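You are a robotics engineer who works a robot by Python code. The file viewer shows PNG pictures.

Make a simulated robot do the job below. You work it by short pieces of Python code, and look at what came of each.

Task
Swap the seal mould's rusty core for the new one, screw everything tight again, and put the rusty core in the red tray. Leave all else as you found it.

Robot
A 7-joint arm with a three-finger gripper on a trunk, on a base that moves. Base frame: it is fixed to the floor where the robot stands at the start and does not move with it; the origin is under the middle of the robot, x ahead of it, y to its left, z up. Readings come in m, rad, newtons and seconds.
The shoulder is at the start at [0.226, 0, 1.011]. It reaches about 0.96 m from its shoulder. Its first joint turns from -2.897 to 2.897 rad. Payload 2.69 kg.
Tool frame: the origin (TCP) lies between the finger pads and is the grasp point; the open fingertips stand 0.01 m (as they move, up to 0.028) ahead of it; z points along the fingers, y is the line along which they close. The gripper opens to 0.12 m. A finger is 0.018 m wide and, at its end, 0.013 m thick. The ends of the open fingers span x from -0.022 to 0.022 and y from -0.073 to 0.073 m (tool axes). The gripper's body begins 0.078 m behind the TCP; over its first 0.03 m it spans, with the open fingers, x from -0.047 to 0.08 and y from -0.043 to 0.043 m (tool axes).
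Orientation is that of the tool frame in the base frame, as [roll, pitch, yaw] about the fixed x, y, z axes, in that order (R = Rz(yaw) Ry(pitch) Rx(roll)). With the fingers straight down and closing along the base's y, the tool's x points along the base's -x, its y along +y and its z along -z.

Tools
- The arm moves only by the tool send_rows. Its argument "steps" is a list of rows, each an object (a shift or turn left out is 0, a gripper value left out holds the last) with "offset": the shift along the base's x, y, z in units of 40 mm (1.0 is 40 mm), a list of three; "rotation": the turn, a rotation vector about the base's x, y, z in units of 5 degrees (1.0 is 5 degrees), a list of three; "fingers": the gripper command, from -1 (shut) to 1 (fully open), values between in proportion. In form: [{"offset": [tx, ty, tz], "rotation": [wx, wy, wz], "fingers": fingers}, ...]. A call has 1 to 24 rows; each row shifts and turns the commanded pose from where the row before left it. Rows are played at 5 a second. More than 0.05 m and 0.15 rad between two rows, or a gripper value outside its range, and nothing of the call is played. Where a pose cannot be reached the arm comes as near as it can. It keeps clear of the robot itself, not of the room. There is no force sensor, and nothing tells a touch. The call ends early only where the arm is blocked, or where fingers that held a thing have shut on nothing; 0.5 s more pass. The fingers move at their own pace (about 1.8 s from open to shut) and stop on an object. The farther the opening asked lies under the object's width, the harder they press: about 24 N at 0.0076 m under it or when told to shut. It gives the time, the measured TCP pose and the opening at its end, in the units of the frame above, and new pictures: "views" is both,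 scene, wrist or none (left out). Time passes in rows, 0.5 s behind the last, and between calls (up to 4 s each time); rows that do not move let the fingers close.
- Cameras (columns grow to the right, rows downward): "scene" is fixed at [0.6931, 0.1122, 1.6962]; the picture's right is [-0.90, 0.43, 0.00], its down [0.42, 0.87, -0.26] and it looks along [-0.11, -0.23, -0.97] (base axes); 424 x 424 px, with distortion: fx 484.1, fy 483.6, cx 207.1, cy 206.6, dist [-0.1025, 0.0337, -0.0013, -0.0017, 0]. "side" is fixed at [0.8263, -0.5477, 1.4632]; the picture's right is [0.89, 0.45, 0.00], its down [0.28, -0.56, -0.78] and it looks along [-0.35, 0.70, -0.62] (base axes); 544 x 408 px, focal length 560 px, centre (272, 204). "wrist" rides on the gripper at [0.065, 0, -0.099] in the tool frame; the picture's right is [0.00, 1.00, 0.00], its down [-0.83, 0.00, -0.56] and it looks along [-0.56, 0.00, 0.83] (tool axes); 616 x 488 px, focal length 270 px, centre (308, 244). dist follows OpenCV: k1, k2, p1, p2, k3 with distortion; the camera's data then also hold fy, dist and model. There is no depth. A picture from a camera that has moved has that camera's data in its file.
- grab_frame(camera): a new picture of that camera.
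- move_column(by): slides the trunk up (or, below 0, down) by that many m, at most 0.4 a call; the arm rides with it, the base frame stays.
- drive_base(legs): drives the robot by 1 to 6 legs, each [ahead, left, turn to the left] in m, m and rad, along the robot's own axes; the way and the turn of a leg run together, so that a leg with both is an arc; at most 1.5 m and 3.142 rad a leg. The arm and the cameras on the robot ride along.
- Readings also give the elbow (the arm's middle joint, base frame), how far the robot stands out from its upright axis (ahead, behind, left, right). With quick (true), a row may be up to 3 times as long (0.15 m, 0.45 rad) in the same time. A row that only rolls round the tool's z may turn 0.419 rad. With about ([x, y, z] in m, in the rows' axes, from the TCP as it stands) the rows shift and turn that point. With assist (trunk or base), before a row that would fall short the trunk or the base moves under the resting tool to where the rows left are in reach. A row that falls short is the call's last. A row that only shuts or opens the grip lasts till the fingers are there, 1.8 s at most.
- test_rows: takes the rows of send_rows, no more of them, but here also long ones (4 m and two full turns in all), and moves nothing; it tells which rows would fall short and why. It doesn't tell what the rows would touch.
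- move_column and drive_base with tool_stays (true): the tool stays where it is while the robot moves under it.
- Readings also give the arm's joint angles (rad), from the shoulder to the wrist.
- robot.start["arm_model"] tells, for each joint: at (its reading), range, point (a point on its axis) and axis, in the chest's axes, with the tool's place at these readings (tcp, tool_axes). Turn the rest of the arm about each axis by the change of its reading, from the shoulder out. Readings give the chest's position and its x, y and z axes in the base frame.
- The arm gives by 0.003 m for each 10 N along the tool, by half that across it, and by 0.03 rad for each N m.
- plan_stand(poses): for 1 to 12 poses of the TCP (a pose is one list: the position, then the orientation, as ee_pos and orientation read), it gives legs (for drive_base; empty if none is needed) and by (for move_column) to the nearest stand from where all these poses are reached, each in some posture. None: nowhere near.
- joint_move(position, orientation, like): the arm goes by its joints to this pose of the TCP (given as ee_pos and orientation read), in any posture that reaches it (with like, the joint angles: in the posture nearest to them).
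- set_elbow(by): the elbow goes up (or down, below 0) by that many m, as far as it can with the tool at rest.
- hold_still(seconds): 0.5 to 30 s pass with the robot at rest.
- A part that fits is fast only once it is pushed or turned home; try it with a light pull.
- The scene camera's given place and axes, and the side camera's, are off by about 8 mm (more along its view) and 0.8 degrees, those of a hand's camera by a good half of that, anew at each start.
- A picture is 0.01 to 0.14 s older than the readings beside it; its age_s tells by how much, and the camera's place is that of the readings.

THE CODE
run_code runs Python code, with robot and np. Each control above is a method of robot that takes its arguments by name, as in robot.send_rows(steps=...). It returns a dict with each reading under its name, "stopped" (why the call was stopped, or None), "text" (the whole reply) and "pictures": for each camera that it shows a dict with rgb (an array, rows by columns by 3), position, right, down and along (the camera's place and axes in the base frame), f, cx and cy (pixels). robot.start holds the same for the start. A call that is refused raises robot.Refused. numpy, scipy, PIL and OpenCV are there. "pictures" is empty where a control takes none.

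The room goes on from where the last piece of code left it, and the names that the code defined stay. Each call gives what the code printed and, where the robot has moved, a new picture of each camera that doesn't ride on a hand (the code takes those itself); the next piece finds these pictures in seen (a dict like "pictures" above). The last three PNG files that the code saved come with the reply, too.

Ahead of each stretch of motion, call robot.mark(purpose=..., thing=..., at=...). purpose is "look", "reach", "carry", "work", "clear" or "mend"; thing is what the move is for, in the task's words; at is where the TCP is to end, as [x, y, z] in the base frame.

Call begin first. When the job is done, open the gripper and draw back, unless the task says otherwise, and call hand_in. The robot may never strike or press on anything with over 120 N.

Request:
begin()

```text
The code runs in /workdir/runs/start0.
time_s: 0.0
ee_pos: [0.4464, -0.2263, 1.0595]
orientation: [3.141, 0.0, -3.141]
width: 0.1199
joint angles: [-0.459, 2.037, 0.962, 2.084, 0.852, 1.796, 1.281]
elbow: [0.5162, 0.114, 1.1911]
trunk travel left (down, up): [-0.588, 0.025]
robot x, y, heading: [0.0015, -0.003, -0.001]
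stands out: [0.594, 0.306, 0.306, 0.308]
chest position: [0.1262, -0.0002, 1.0116]
chest axes: [[1.0, 0.0, 0.0], [0.0, 1.0, 0.0], [0.0, 0.0, 1.0]]
at 0 s; pictures: scene, side
```

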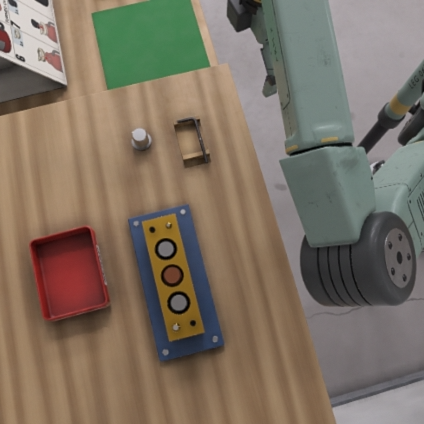

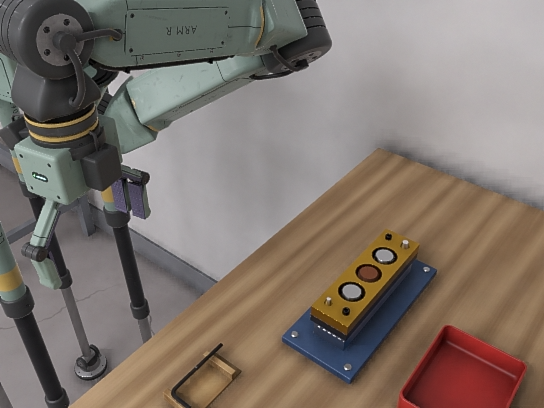

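```python
from PIL import Image
import cv2, json
s=robot.start
print({k:(v if k not in('pictures','text') else '') for k,v in s.items()})
print(s['text'])
def save(p,name,box=None,scale=3):
    im=Image.fromarray(p['rgb'] if isinstance(p,dict) else p)
    if box: im=im.crop(box)
    im=im.resize((int(im.width*scale),int(im.height*scale)),Image.BICUBIC)
    im.save(name)
for k,p in s['pictures'].items():
    print(k,{a:b for a,b in p.items() if a!='rgb'})
save(s['pictures']['scene'],'a.png',(0,80,280,400),4)
save(s['pictures']['side'],'b.png',(140,200,544,408),3.5)
w=robot.grab_frame(camera='wrist')
print(w['text'])
save(w['pictures']['wrist'],'c.png',None,2)
```

```text
{'stopped': None, 'text': '', 'time_s': 0.0, 'ee_pos': [0.4464, -0.2263, 1.0595], 'orientation': [3.141, 0.0, -3.141], 'width': 0.1199, 'joint angles': [-0.459, 2.037, 0.962, 2.084, 0.852, 1.796, 1.281], 'elbow': [0.5162, 0.114, 1.1911], 'trunk travel left (down, up)': [-0.588, 0.025], 'robot x, y, heading': [0.0015, -0.003, -0.001], 'stands out': [0.594, 0.306, 0.306, 0.308], 'chest position': [0.1262, -0.0002, 1.0116], 'chest axes': [[1.0, 0.0, 0.0], [0.0, 1.0, 0.0], [0.0, 0.0, 1.0]], 'pictures': '', 'arm_model': {'at': [-0.4585, 2.03662, 0.96203, 2.08462, 0.85102, 1.79682, 1.28177], 'range': [[-2.86234, 2.86234], [-1.15192, 2.16421], [-2.56563, 2.56563], [0.03491, 2.56563], [-2.86234, 2.86234], [-2.00713, 2.00713], [-3.00197, 3.00197]], 'point': [[0.1, 0.0, 0.1], [0.1, 0.0, 0.0], [0.1865, 0.0427, 0.0485], [0.3931, 0.1124, 0.1797], [0.388, 0.0022, 0.2282], [0.3199, -0.2264, 0.2831], [0.3199, -0.2264, 0.2131]], 'axis': [[0.0, 0.0, -1.0], [0.4426, -0.8967, 0.0], [0.8012, 0.3955, 0.4491], [0.5835, -0.3497, -0.733], [-0.2781, -0.934, 0.2242], [0.9584, -0.2854, -0.0002], [-0.0002, -0.0001, -1.0]], 'slides':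 [False, False, False, False, False, False, False], 'tcp': [0.3199, -0.2264, 0.0477], 'tool_axes': [[-1.0, 0.0003, 0.0002], [0.0003, 1.0, -0.0001], [-0.0002, -0.0001, -1.0]]}}
time_s: 0.0
ee_pos: [0.4464, -0.2263, 1.0595]
orientation: [3.141, 0.0, -3.141]
width: 0.1199
joint angles: [-0.459, 2.037, 0.962, 2.084, 0.852, 1.796, 1.281]
elbow: [0.5162, 0.114, 1.1911]
trunk travel left (down, up): [-0.588, 0.025]
robot x, y, heading: [0.0015, -0.003, -0.001]
stands out: [0.594, 0.306, 0.306, 0.308]
chest position: [0.1262, -0.0002, 1.0116]
chest axes: [[1.0, 0.0, 0.0], [0.0, 1.0, 0.0], [0.0, 0.0, 1.0]]
scene {'position': array([0.6931, 0.1122, 1.6962]), 'right': array([-0.902 ,  0.4318,  0.    ]), 'down': array([ 0.4169,  0.8708, -0.2605]), 'along': array([-0.1125, -0.2349, -0.9655]), 'f': 484.1, 'cx': 207.1, 'cy': 206.6, 'fy': 483.6, 'dist': array([-0.1025,  0.0337, -0.0013, -0.0017,  0.    ]), 'model': 'radial', 'age_s': 0.013}
wrist {'position': array([ 0.3804, -0.2268,  1.1573]), 'right': array([-3.9e-03,  1.0e+00,  4.0e-04]), 'down': array([0.8304, 0.0031, 0.5571]), 'along': array([ 0.5571,  0.0025, -0.8304]), 'f': 269.9, 'cx': 308.0, 'cy': 244.0, 'age_s': 0.045}
side {'position': array([ 0.8263, -0.5477,  1.4632]), 'right': array([0.8916, 0.4528, 0.    ]), 'down': array([ 0.2821, -0.5554, -0.7822]), 'along': array([-0.3542,  0.6975, -0.623 ]), 'f': 560.5, 'cx': 272.0, 'cy': 204.0, 'age_s': 0.015}
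taken
at 0 s; pictures: a.png, b.png, c.png
```

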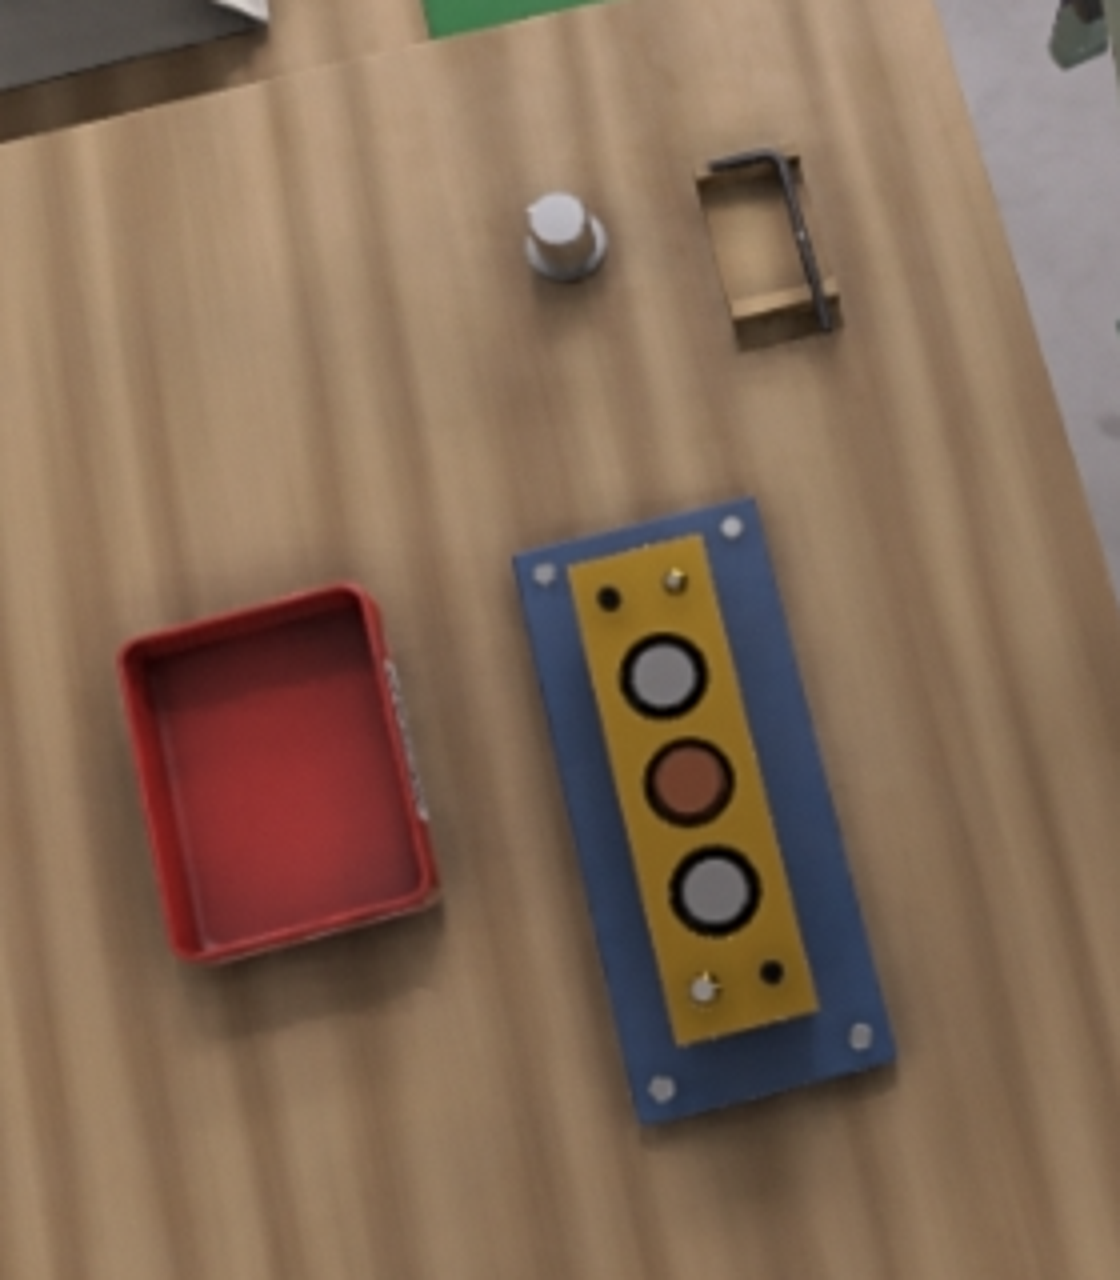

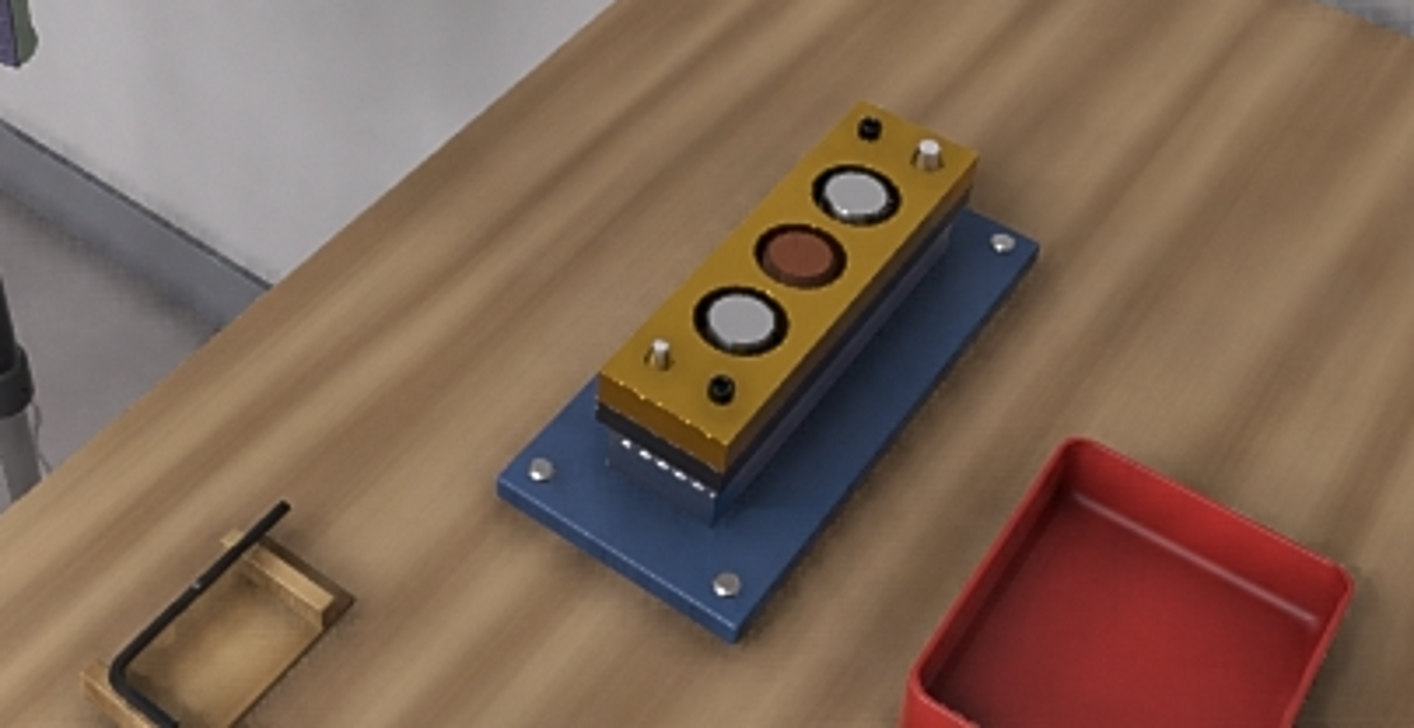

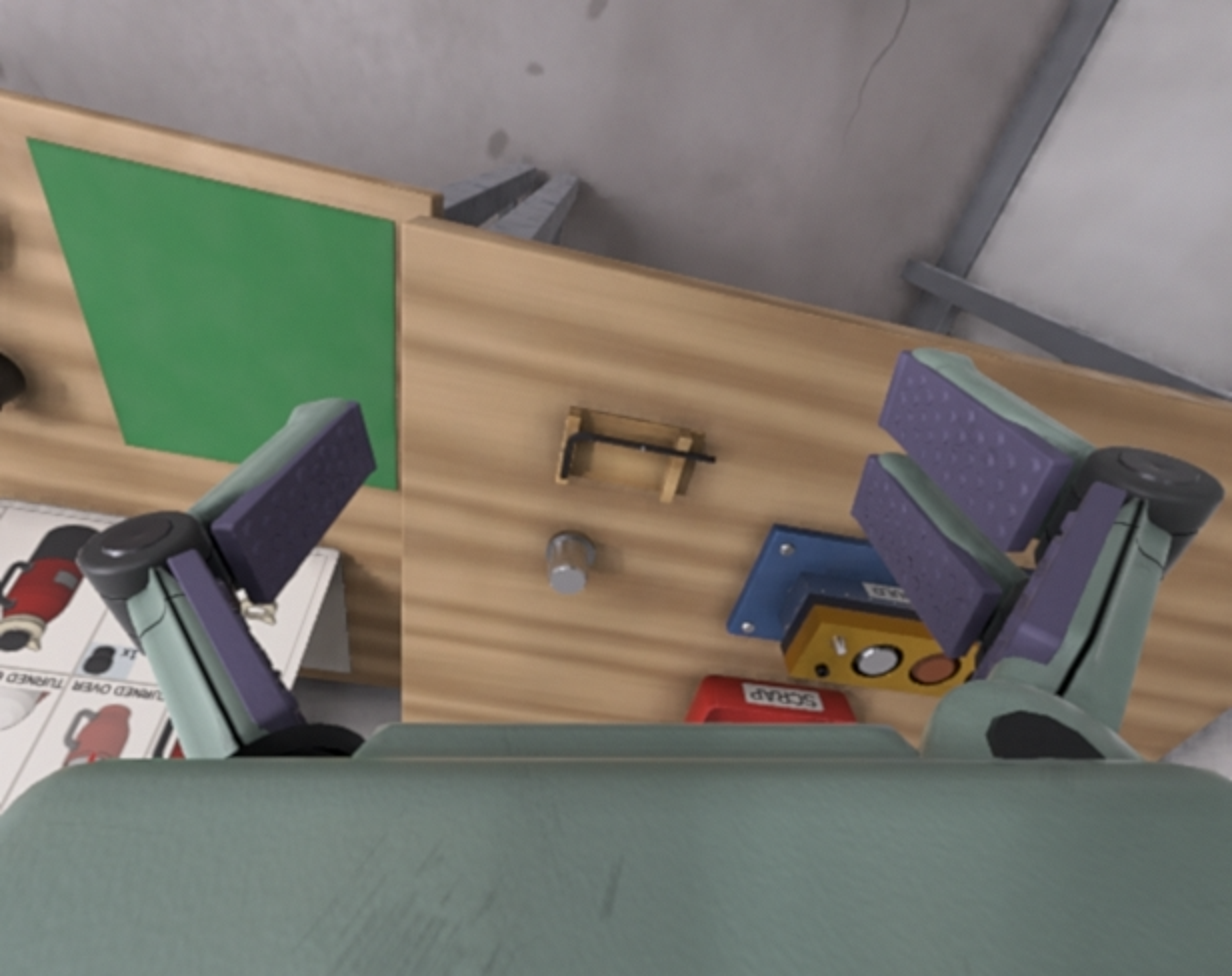

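```python
import time
def grab(cam,n=1):
    ps=[robot.grab_frame(camera=cam)['pictures'][cam] for i in range(n)]
    p=dict(ps[-1]); 
    a=np.mean([q['rgb'].astype(float) for q in ps],0)
    p['rgb']=a.round().astype(np.uint8); p['flt']=a
    if n>1: print(cam,'noise',np.std(ps[0]['rgb'].astype(float)-ps[1]['rgb']))
    return p
S0=grab('scene',6); D0=grab('side',6); W0=grab('wrist',6)
save(S0,'a.png',(120,195,235,370),7)
save(D0,'b.png',(275,220,445,390),7)
save(W0,'c.png',(260,190,500,370),6)
```

```text
scene noise 1.081973779590604
side noise 1.0840834854438341
wrist noise 1.0904246850350843
at 0 s; pictures: a.png, b.png, c.png
```

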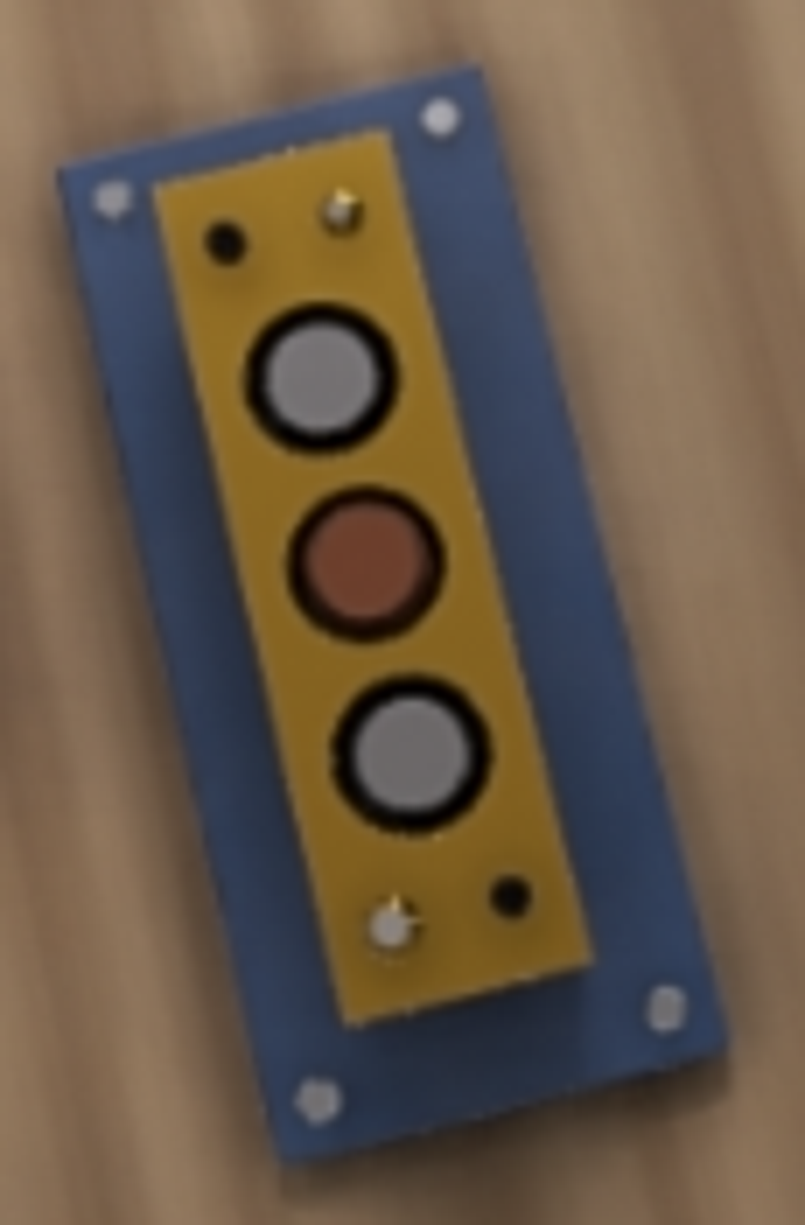

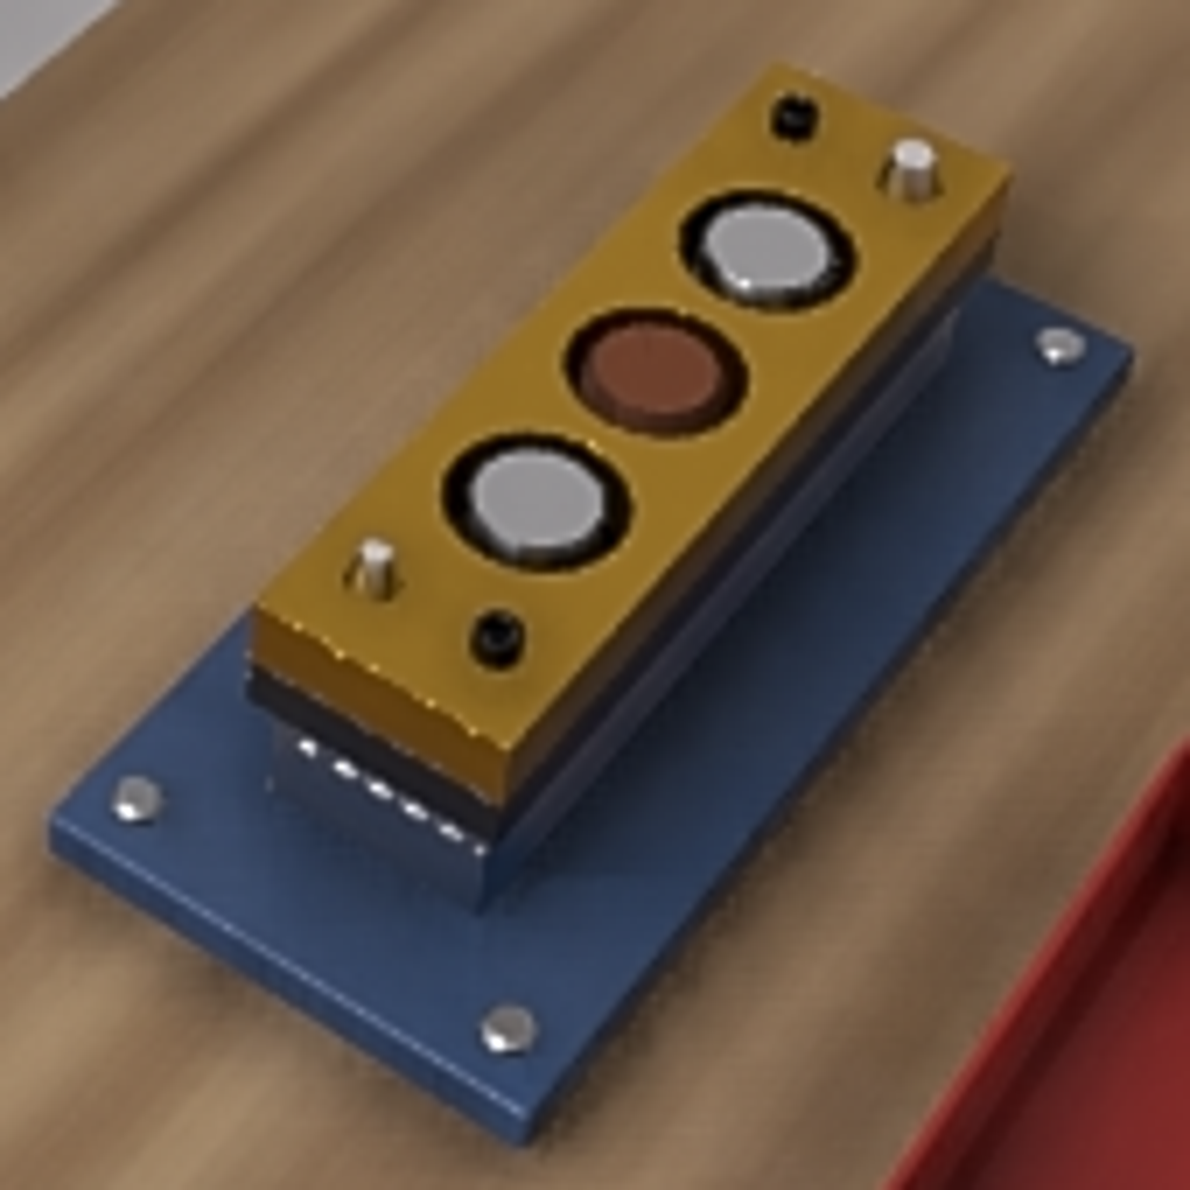

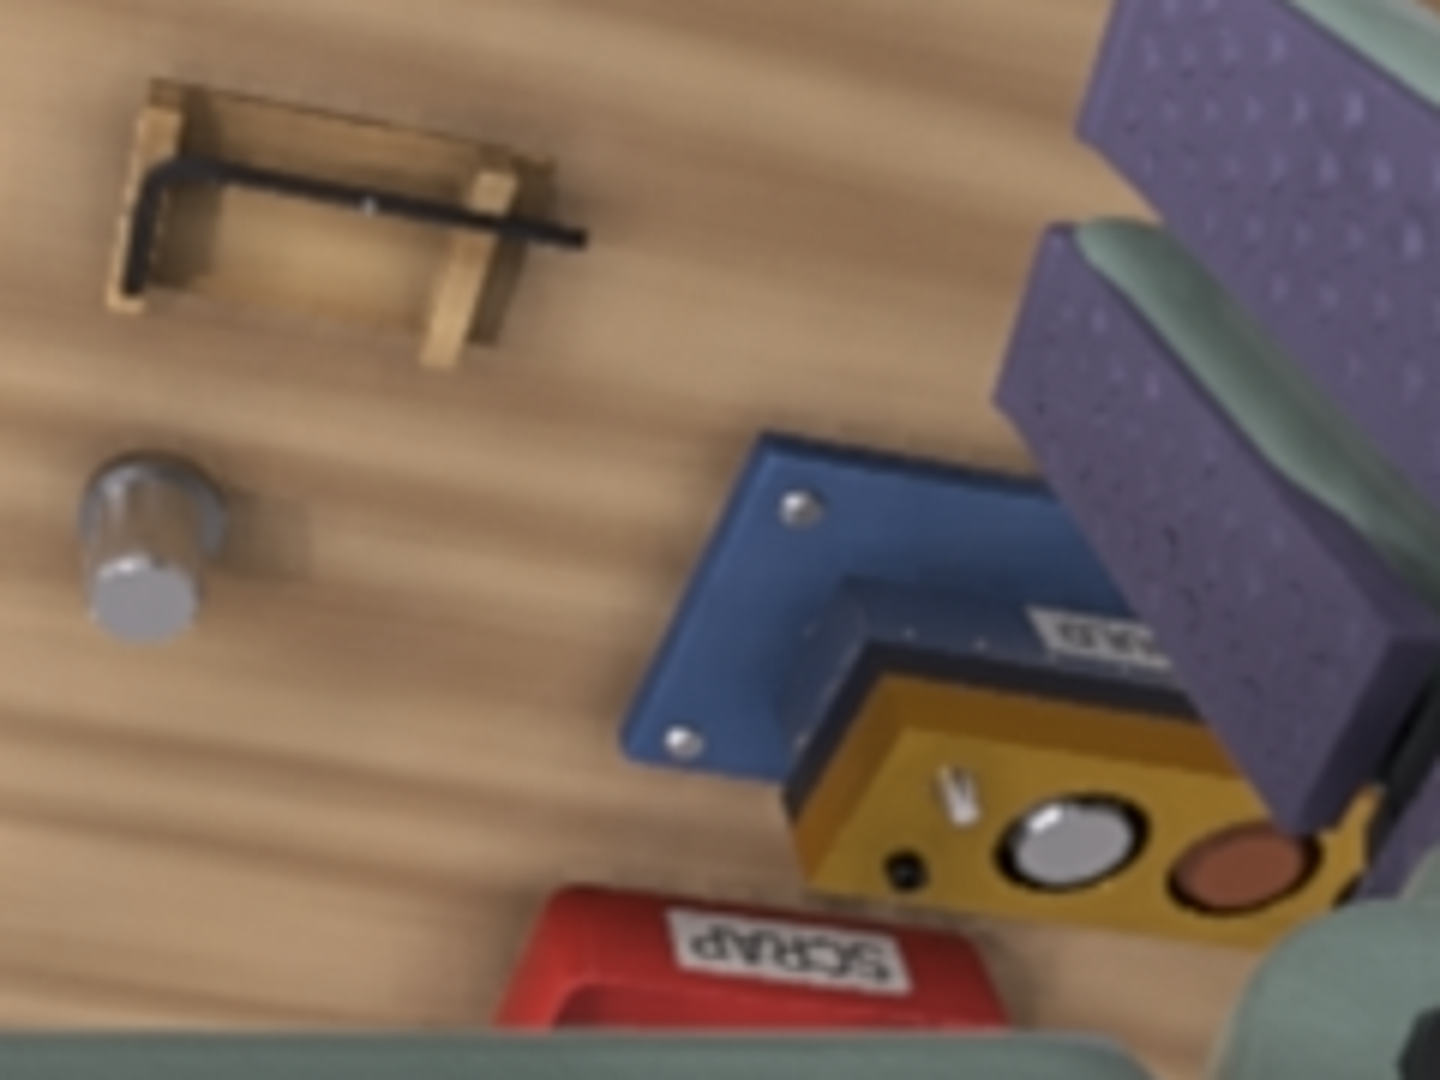

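```python
from scipy.spatial.transform import Rotation as Rot
from scipy.optimize import least_squares
np.set_printoptions(precision=4,suppress=True,linewidth=160)
def camR(p): 
    M=np.array([p['right'],p['down'],p['along']]).T
    u,_,vt=np.linalg.svd(M); return u@vt
def proj(p,X):
    X=np.atleast_2d(X); c=(X-p['position'])@camR(p)
    x=c[:,0]/c[:,2]; y=c[:,1]/c[:,2]
    if 'dist' in p:
        k1,k2,p1,p2,k3=p['dist']; r2=x*x+y*y; k=1+k1*r2+k2*r2**2+k3*r2**3
        x,y=x*k+2*p1*x*y+p2*(r2+2*x*x), y*k+p1*(r2+2*y*y)+2*p2*x*y
    return np.stack([p['f']*x+p['cx'],p.get('fy',p['f'])*y+p['cy']],1)
def ray(p,uv):
    x=(uv[0]-p['cx'])/p['f']; y=(uv[1]-p['cy'])/p.get('fy',p['f'])
    if 'dist' in p:
        x,y=cv2.undistortPoints(np.array([[[x,y]]]),np.eye(3),np.array(p['dist']))[0,0]
    d=camR(p)@np.array([x,y,1]); return d/np.linalg.norm(d)
def onz(p,uv,z):
    d=ray(p,uv); return p['position']+d*(z-p['position'][2])/d[2]
def tri(obs):
    A=np.zeros((3,3));b=np.zeros(3)
    for p,uv in obs:
        d=ray(p,uv);M=np.eye(3)-np.outer(d,d);A+=M;b+=M@p['position']
    X=np.linalg.solve(A,b)
    return X,[float(np.linalg.norm(np.cross(X-p['position'],ray(p,uv))).round(4)) for p,uv in obs]
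sa=lambda x,y:(120+x/7,195+y/7); da=lambda x,y:(275+x/7,220+y/7); wa=lambda x,y:(260+x/6,190+y/6)
F={'screwA':(sa(226,243),da(497,632),wa(908,873)),
'screwB':(sa(510,897),da(795,112),None),
'pinA':(sa(338,208),da(377,550),wa(964,815)),
'pinB':(sa(389,930),da(914,153),None),
'core1':(sa(321,378),da(537,494),wa(1075,845)),
'core2':(sa(365,562),da(655,364),wa(1247,868)),
'core3':(sa(411,755),da(768,243),None),
'y1':(sa(154,187),da(508,750),wa(803,888)),
'y2':(sa(386,128),da(253,606),wa(903,727)),
'y3':(sa(594,962),da(780,60),None),
'y4':(sa(346,1028),da(1012,167),None),
'b1':(sa(113,199),da(509,1026),wa(684,742)),
'b2':(sa(440,117),da(138,797),wa(800,508)),
'b4':(sa(318,1101),da(1060,343),None),
'c1':(sa(57,168),da(527,1120),wa(620,757)),
'c2':(sa(480,62),da(48,820),wa(768,442)),
'c4':(sa(282,1168),da(1135,349),None),
}
for k,v in F.items():
    obs=[(p,uv) for p,uv in zip((S0,D0,W0),v) if uv]
    print(k,*tri(obs),*tri(obs[:2]))
save(S0,'a.png',(120,105,225,180),11)
save(D0,'b.png',(155,330,255,408),11)
save(W0,'c.png',(265,195,370,305),11)
```

```text
screwA [ 0.6982 -0.0815  0.9136] [0.0027, 0.0027, 0.0014] [ 0.6984 -0.0823  0.9131] [0.0026, 0.0026]
screwB [0.7022 0.0838 0.9089] [0.0027, 0.0027] [0.7022 0.0838 0.9089] [0.0027, 0.0027]
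pinA [ 0.6717 -0.0766  0.9181] [0.0019, 0.0023, 0.0017] [ 0.6718 -0.0775  0.9172] [0.0018, 0.0018]
pinB [0.7294 0.0788 0.9125] [0.0032, 0.0032] [0.7294 0.0788 0.9125] [0.0032, 0.0032]
core1 [ 0.6916 -0.0431  0.9104] [0.0023, 0.0027, 0.0016] [ 0.6917 -0.0438  0.9093] [0.0023, 0.0023]
core2 [0.7002 0.0004 0.9099] [0.0025, 0.0029, 0.0015] [ 0.7002 -0.      0.9084] [0.0025, 0.0025]
core3 [0.7091 0.0449 0.9069] [0.0026, 0.0026] [0.7091 0.0449 0.9069] [0.0026, 0.0026]
y1 [ 0.7087 -0.1028  0.9096] [0.0023, 0.0026, 0.0011] [ 0.7086 -0.1033  0.9088] [0.0023, 0.0023]
y2 [ 0.6534 -0.0916  0.909 ] [0.0015, 0.0021, 0.0021] [ 0.6534 -0.0927  0.9078] [0.0013, 0.0013]
y3 [0.692  0.1053 0.9029] [0.0019, 0.0019] [0.692  0.1053 0.9029] [0.0019, 0.0019]
y4 [0.7476 0.0941 0.9036] [0.0034, 0.0034] [0.7476 0.0941 0.9036] [0.0034, 0.0034]
b1 [ 0.72   -0.1189  0.8549] [0.0028, 0.0027, 0.0012] [ 0.7202 -0.1196  0.8551] [0.0027, 0.0027]
b2 [ 0.6366 -0.1025  0.855 ] [0.0018, 0.0019, 0.0013] [ 0.6368 -0.1032  0.8547] [0.0017, 0.0017]
b4 [0.7647 0.1057 0.8488] [0.0037, 0.0037] [0.7647 0.1057 0.8488] [0.0037, 0.0037]
c1 [ 0.7298 -0.1339  0.8516] [0.003, 0.003, 0.0006] [ 0.7299 -0.1343  0.8517] [0.003, 0.003]
c2 [ 0.6211 -0.1119  0.8498] [0.0018, 0.001, 0.0017] [ 0.6216 -0.113   0.8504] [0.001, 0.001]
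c4 [0.7795 0.1164 0.8441] [0.0038, 0.0038] [0.7795 0.1164 0.8441] [0.0038, 0.0038]
at 0 s; pictures: a.png, b.png, c.png
```

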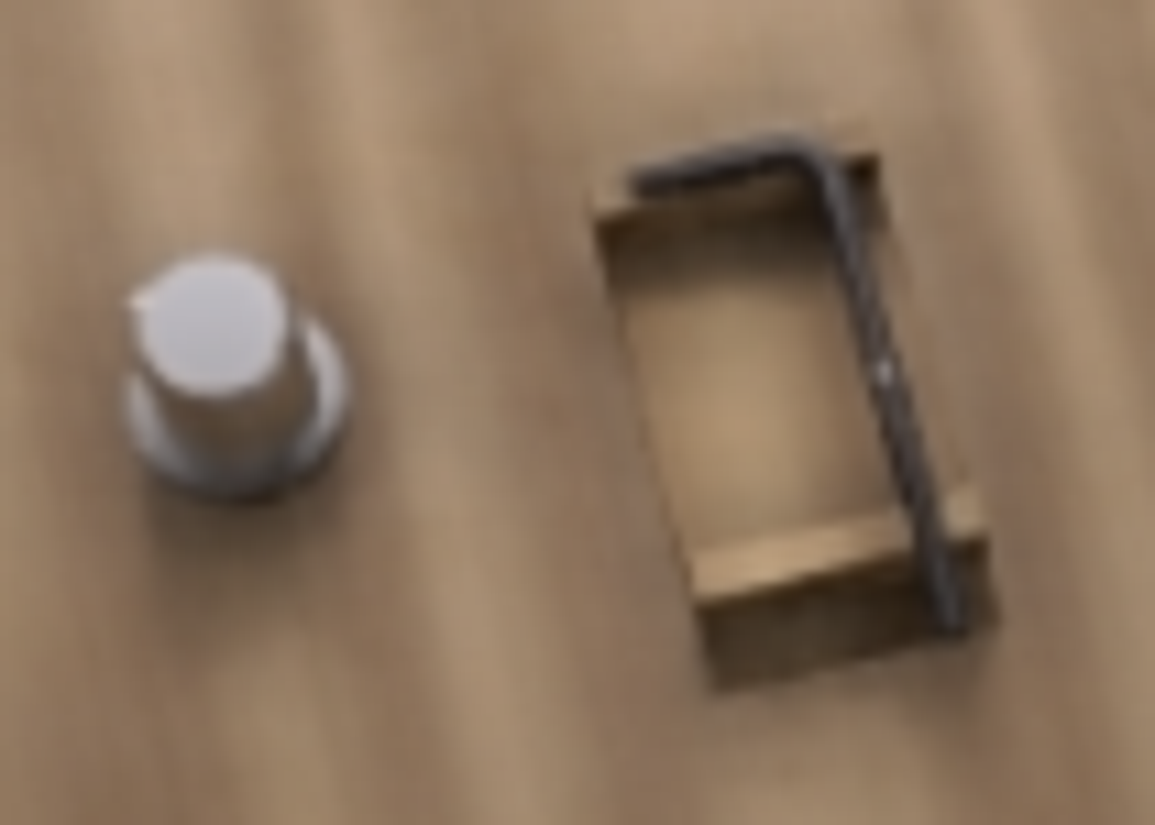

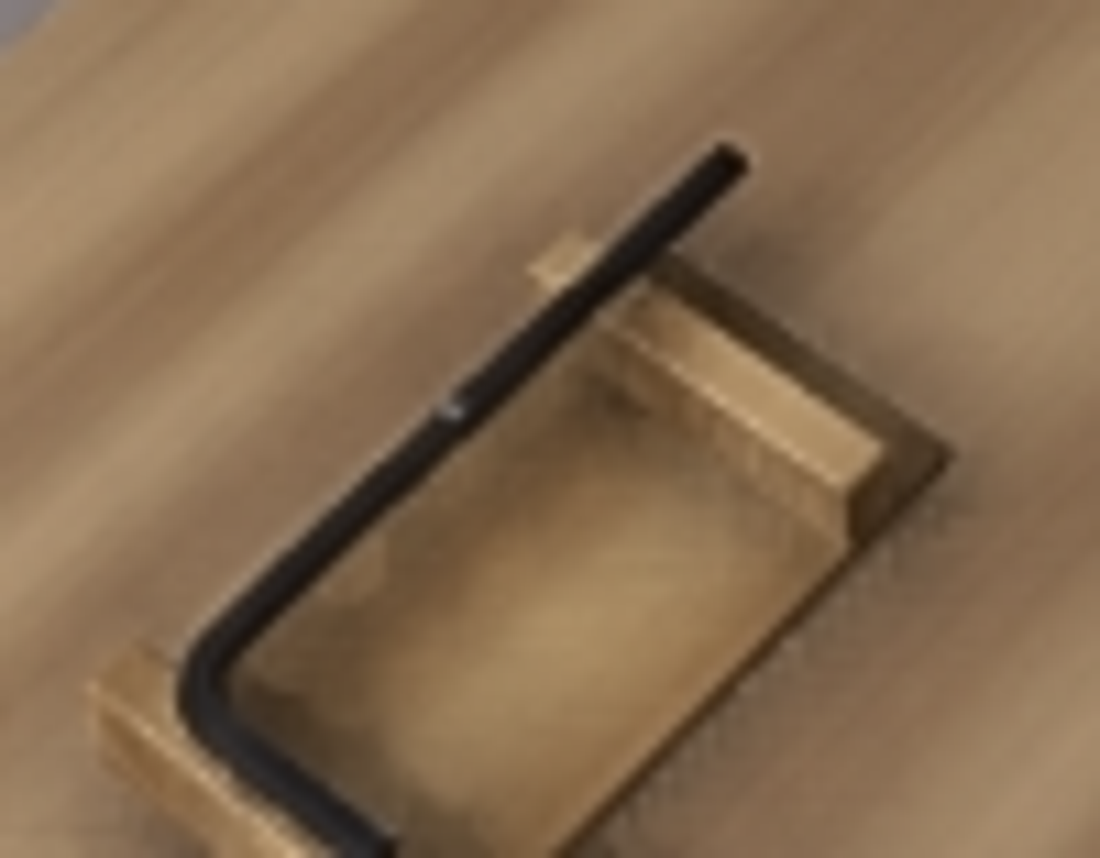

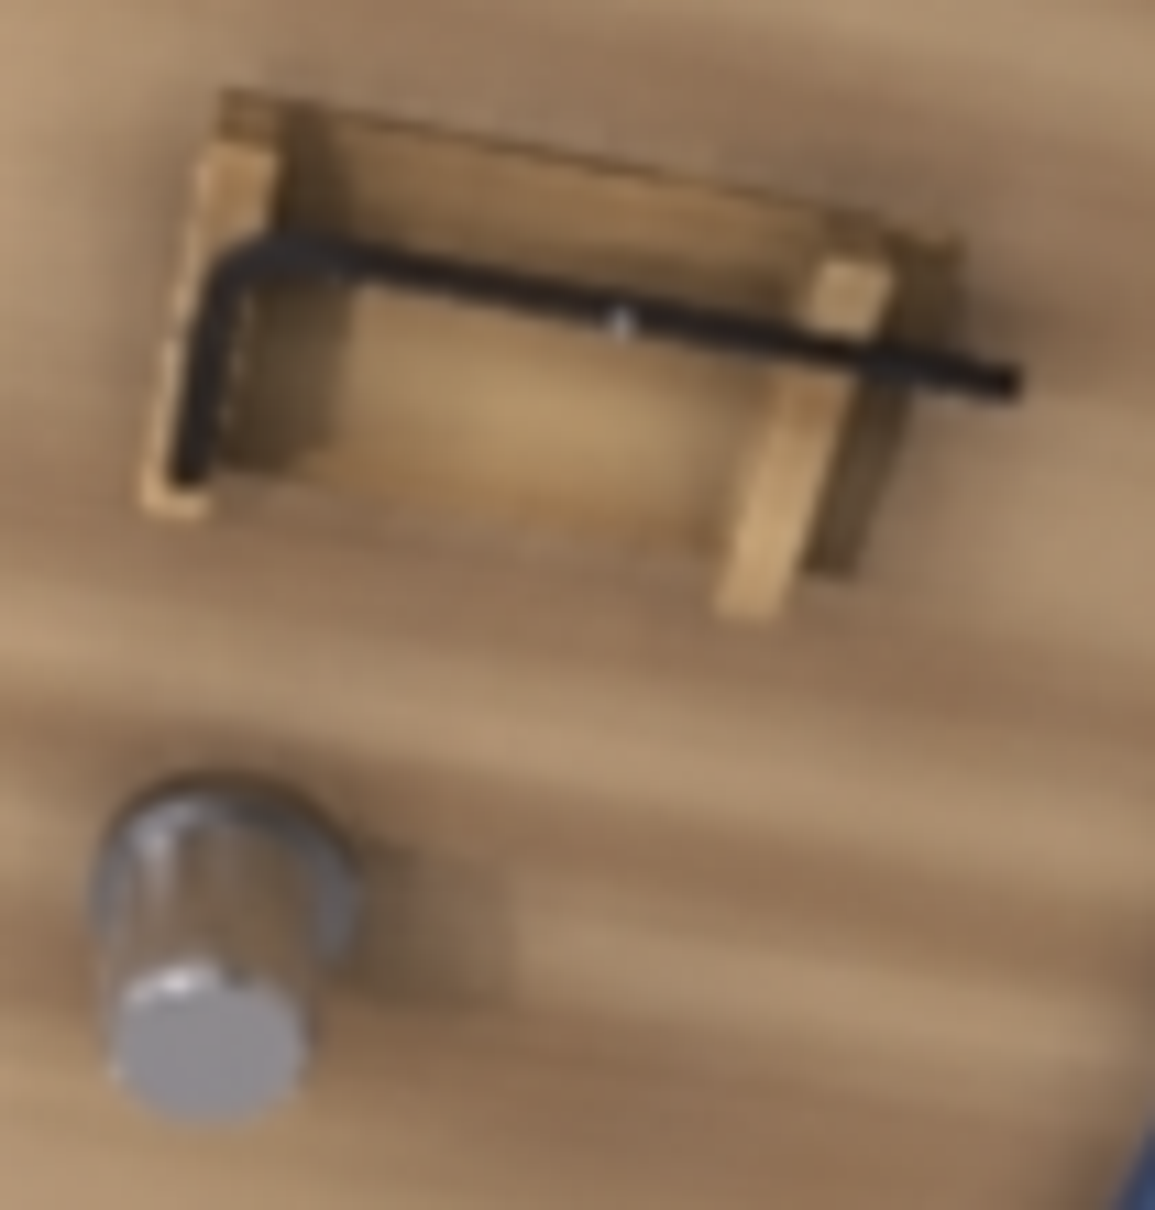

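```python
sb=lambda x,y:(120+x/11,105+y/11); db=lambda x,y:(155+x/11,330+y/11); wb=lambda x,y:(265+x/11,195+y/11)
F.update({'klong':(sb(952,632),db(738,152),wb(1020,384)),
'kshort':(sb(632,186),None,wb(186,487)),
'kdot':(sb(884,372),db(450,410),wb(620,323)),
'kcorner':(sb(815,140),db(170,700),wb(232,245)),
'newtop':(sb(212,322),None,wb(207,1050)),
'r1':(sb(695,600),db(884,450),wb(778,622)),
'r2':(sb(710,695),db(955,452),wb(855,578)),
'r3':(sb(985,530),db(572,230),wb(893,268)),
})
for k in ['klong','kshort','kdot','kcorner','newtop','r1','r2','r3']:
    v=F[k];obs=[(p,uv) for p,uv in zip((S0,D0,W0),v) if uv]
    print(k,*tri(obs))
print(tri([(S0,sb(237,392)),(W0,wb(226,895))]))
save(S0,'a.png',None,3)
save(W0,'b.png',(0,0,616,400),2.5)
im=Image.fromarray(W0['rgb']).crop((0,240,190,410)).rotate(180).resize((1140,1020),Image.BICUBIC);im.save('c.png')
```

```text
klong [ 0.5589 -0.165   0.8606] [0.0027, 0.0007, 0.003]
kshort [ 0.5739 -0.2622  0.86  ] [0.0023, 0.0023]
kdot [ 0.5494 -0.2119  0.8624] [0.0023, 0.0012, 0.0028]
kcorner [ 0.5412 -0.2563  0.8597] [0.0028, 0.001, 0.0031]
newtop [ 0.6497 -0.2622  0.8767] [0.0025, 0.0025]
r1 [ 0.5947 -0.1906  0.8571] [0.0022, 0.0016, 0.0027]
r2 [ 0.5975 -0.1791  0.8435] [0.0025, 0.0019, 0.0025]
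r3 [ 0.5455 -0.1806  0.8565] [0.0024, 0.0011, 0.0031]
(array([ 0.6493, -0.2619,  0.8468]), [0.0027, 0.0027])
at 0 s; pictures: a.png, b.png, c.png
```

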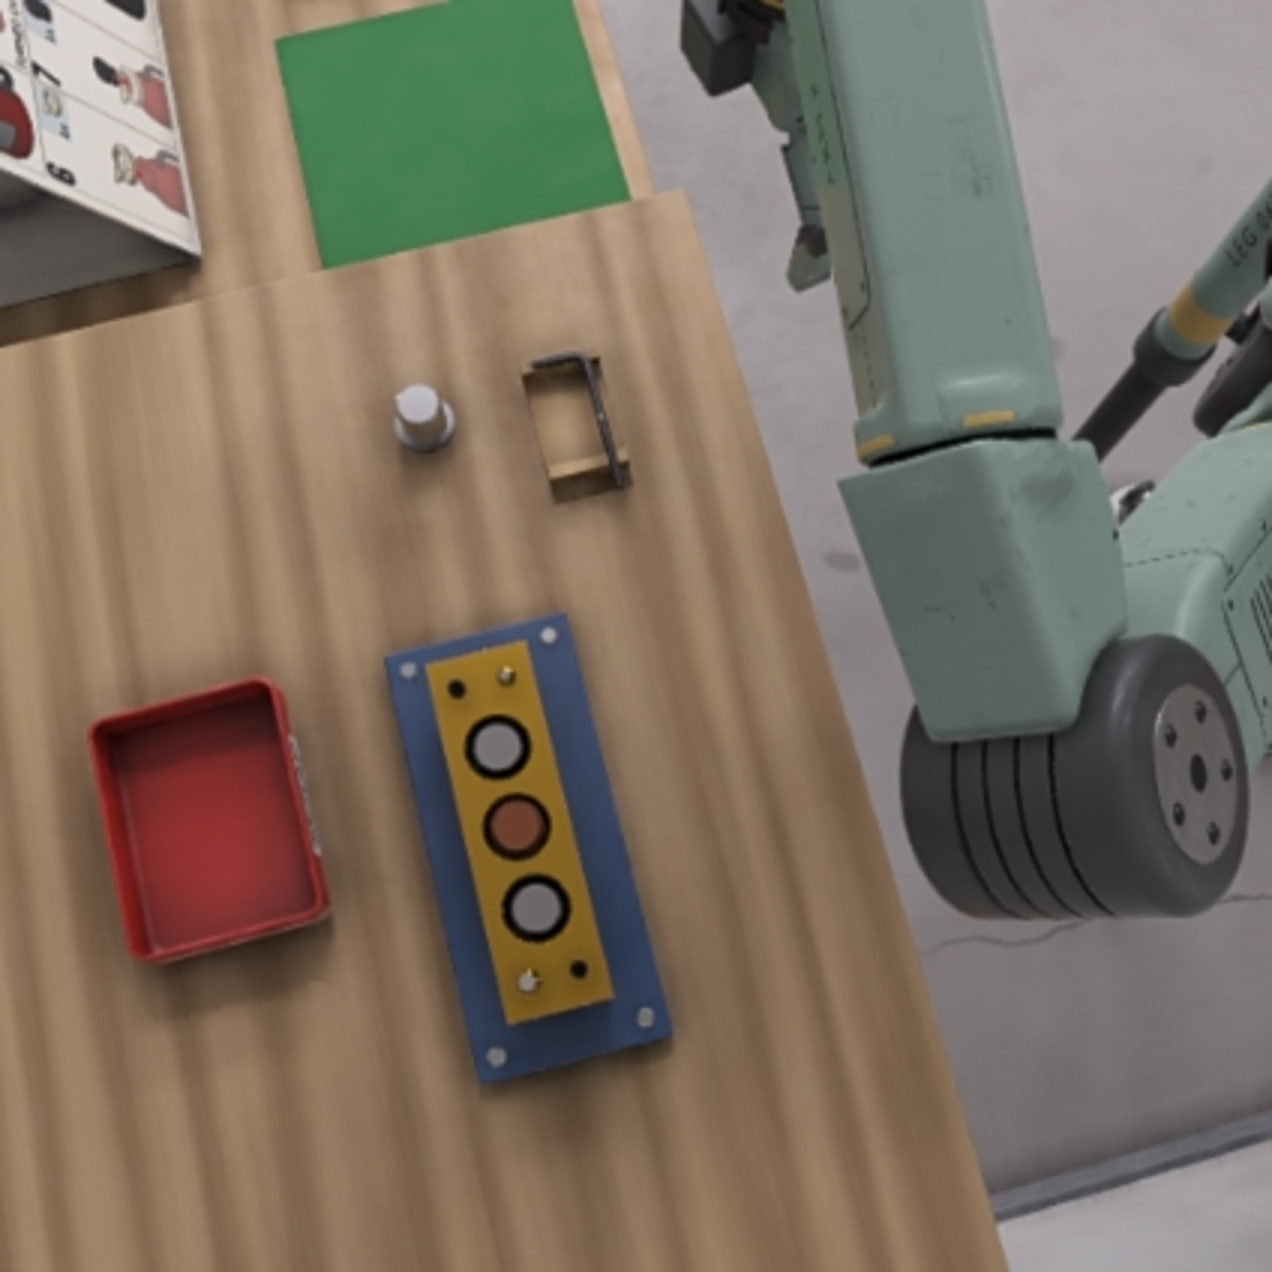

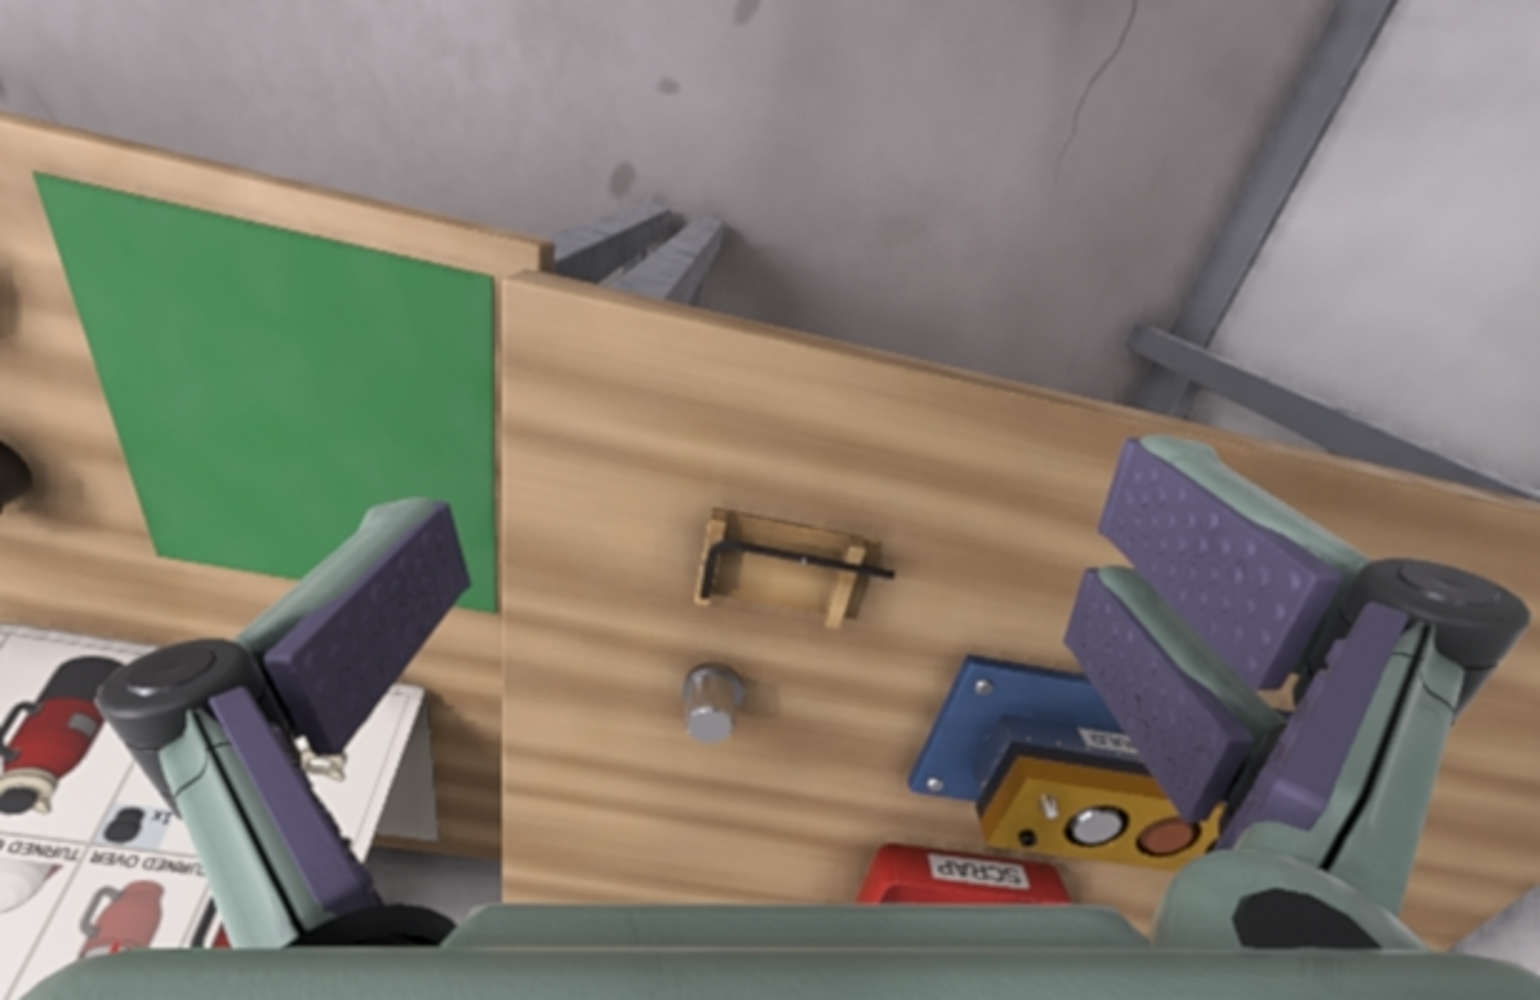

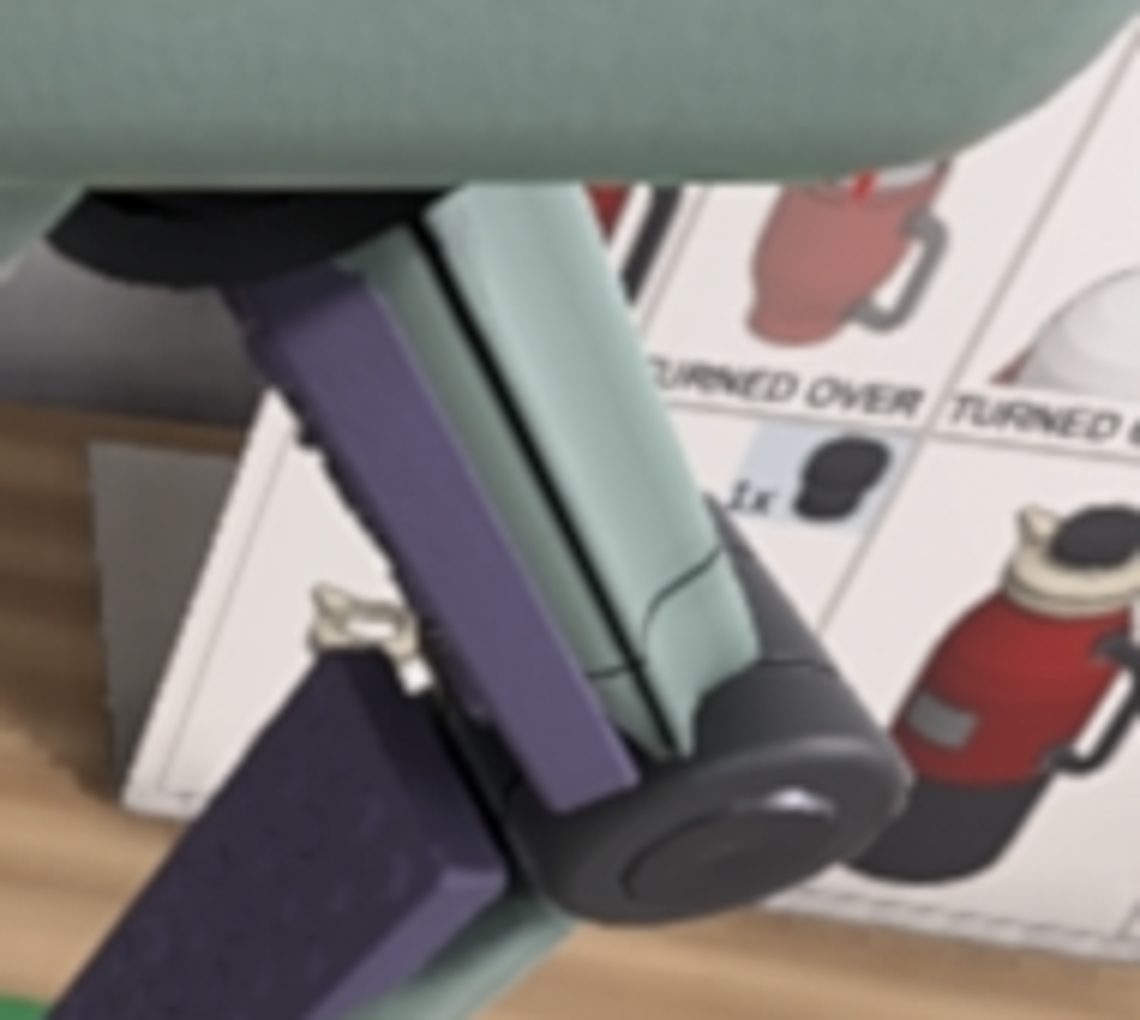

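```python
try:
    import matplotlib; matplotlib.use('Agg'); import matplotlib.pyplot as plt; HAVE=True
except Exception as e: HAVE=False; print(e)
def profile(p,a,b,t0=.12,t1=.88,w=5):
    a=np.array(a);b=np.array(b);L=np.linalg.norm(b-a);d=(b-a)/L;n=np.array([-d[1],d[0]])
    H,W=p['rgb'].shape[:2];yy,xx=np.mgrid[:H,:W];P=np.stack([xx+.5,yy+.5],-1)-a
    t=P@d/L;s=P@n;m=(t>t0)&(t<t1)&(abs(s)<w)
    return s[m],p['flt'][m],t[m]
for nm,p,a,b in [('scene long',S0,sb(836,205),sb(952,632)),('side long',D0,db(230,630),db(738,152)),('wrist long',W0,wb(330,262),wb(1020,384))]:
    s_,c,t=profile(p,a,b,.1,.38)
    print(nm)
    for x in np.arange(-4,4,.4):
        m=(s_>=x)&(s_<x+.4)
        if m.any(): print(round(x+.2,1),c[m].mean(0).round(0),m.sum())
AM=robot.start['arm_model']
q0=np.array(AM['at']);AP=np.array(AM['point']);AX=np.array(AM['axis']);AX/=np.linalg.norm(AX,axis=1)[:,None];RNG=np.array(AM['range'])
def fk(q,chest=np.array([0.126,0,1.0116]),allp=False):
    R=np.eye(3);t=np.zeros(3);pts=[]
    for i in range(7):
        pts.append(R@AP[i]+t+chest)
        Ri=Rot.from_rotvec(AX[i]*(q[i]-q0[i])).as_matrix()
        t=t+R@(AP[i]-Ri@AP[i]);R=R@Ri
    P=R@np.array(AM['tcp'])+t+chest;T=R@np.array(AM['tool_axes']).T
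    return (P,T,np.array(pts)) if allp else (P,T)
for j4 in (0.035,.5,1,1.5,2,2.56):
    q=q0.copy();q[3]=j4;_,_,pts=fk(q,allp=True);print(j4,np.linalg.norm(pts[5]-pts[1]))
print('table edge',[onz(S0,uv,0.84) for uv in [(683/3,190/3),(1008/3,1272/3),(0,347/3)]])
print('tray',[onz(S0,uv,0.885) for uv in [(88/3,725/3),(275/3,675/3),(328/3,915/3),(135/3,965/3)]])
```

```text
No module named 'matplotlib'
scene long
-3.8 [134. 110.  88.] 4
-3.4 [128. 105.  85.] 4
-3.0 [129. 107.  88.] 5
-2.6 [129. 108.  90.] 4
-2.2 [113.  95.  81.] 5
-1.8 [102.  85.  73.] 4
-1.4 [84. 71. 62.] 5
-1.0 [81. 70. 63.] 4
-0.6 [85. 75. 71.] 5
-0.2 [80. 71. 67.] 5
0.2 [72. 63. 58.] 4
0.6 [70. 60. 54.] 5
1.0 [73. 60. 52.] 4
1.4 [82. 67. 56.] 5
1.8 [91. 74. 61.] 4
2.2 [101.  83.  68.] 5
2.6 [101.  83.  66.] 4
3.0 [109.  88.  70.] 5
3.4 [113.  91.  71.] 5
3.8 [95. 76. 59.] 4
side long
-3.8 [136. 110.  84.] 5
-3.4 [138. 112.  87.] 9
-3.0 [141. 116.  93.] 6
-2.6 [143. 121.  99.] 8
-2.2 [135. 116.  97.] 7
-1.8 [112.  96.  80.] 6
-1.4 [69. 56. 45.] 8
-1.0 [51. 41. 32.] 6
-0.6 [41. 34. 29.] 9
-0.2 [40. 34. 31.] 5
0.2 [38. 33. 30.] 9
0.6 [33. 26. 21.] 6
1.0 [30. 22. 17.] 7
1.4 [39. 28. 18.] 8
1.8 [48. 35. 24.] 5
2.2 [84. 67. 51.] 9
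2.6 [101.  83.  64.] 6
3.0 [117.  96.  73.] 9
3.4 [112.  89.  64.] 5
3.8 [117.  93.  67.] 8
wrist long
-3.8 [113.  87.  62.] 7
-3.4 [106.  82.  59.] 7
-3.0 [104.  82.  60.] 7
-2.6 [94. 74. 56.] 7
-2.2 [80. 62. 47.] 7
-1.8 [65. 50. 38.] 7
-1.4 [57. 45. 35.] 7
-1.0 [47. 36. 30.] 7
-0.6 [45. 36. 31.] 8
-0.2 [48. 38. 33.] 6
0.2 [52. 42. 35.] 7
0.6 [61. 49. 40.] 8
1.0 [79. 64. 51.] 7
1.4 [93. 75. 59.] 8
1.8 [115.  93.  73.] 7
2.2 [131. 106.  82.] 7
2.6 [139. 112.  84.] 7
3.0 [145. 115.  85.] 7
3.4 [149. 118.  86.] 7
3.8 [150. 119.  85.] 7
0.035 0.7210941153775977
0.5 0.7150491638654036
1 0.6656707800815935
1.5 0.5749042114095977
2 0.4483928835241708
2.56 0.2740438216254672
table edge [array([ 0.4271, -0.3473,  0.84  ]), array([0.5614, 0.3386, 0.84  ]), array([ 0.8809, -0.4394,  0.84  ])]
tray [array([ 0.902 , -0.1608,  0.885 ]), array([ 0.7926, -0.1415,  0.885 ]), array([ 0.8178, -0.0025,  0.885 ]), array([ 0.9259, -0.0226,  0.885 ])]
at 0 s; pictures: none, as the robot has not moved
```

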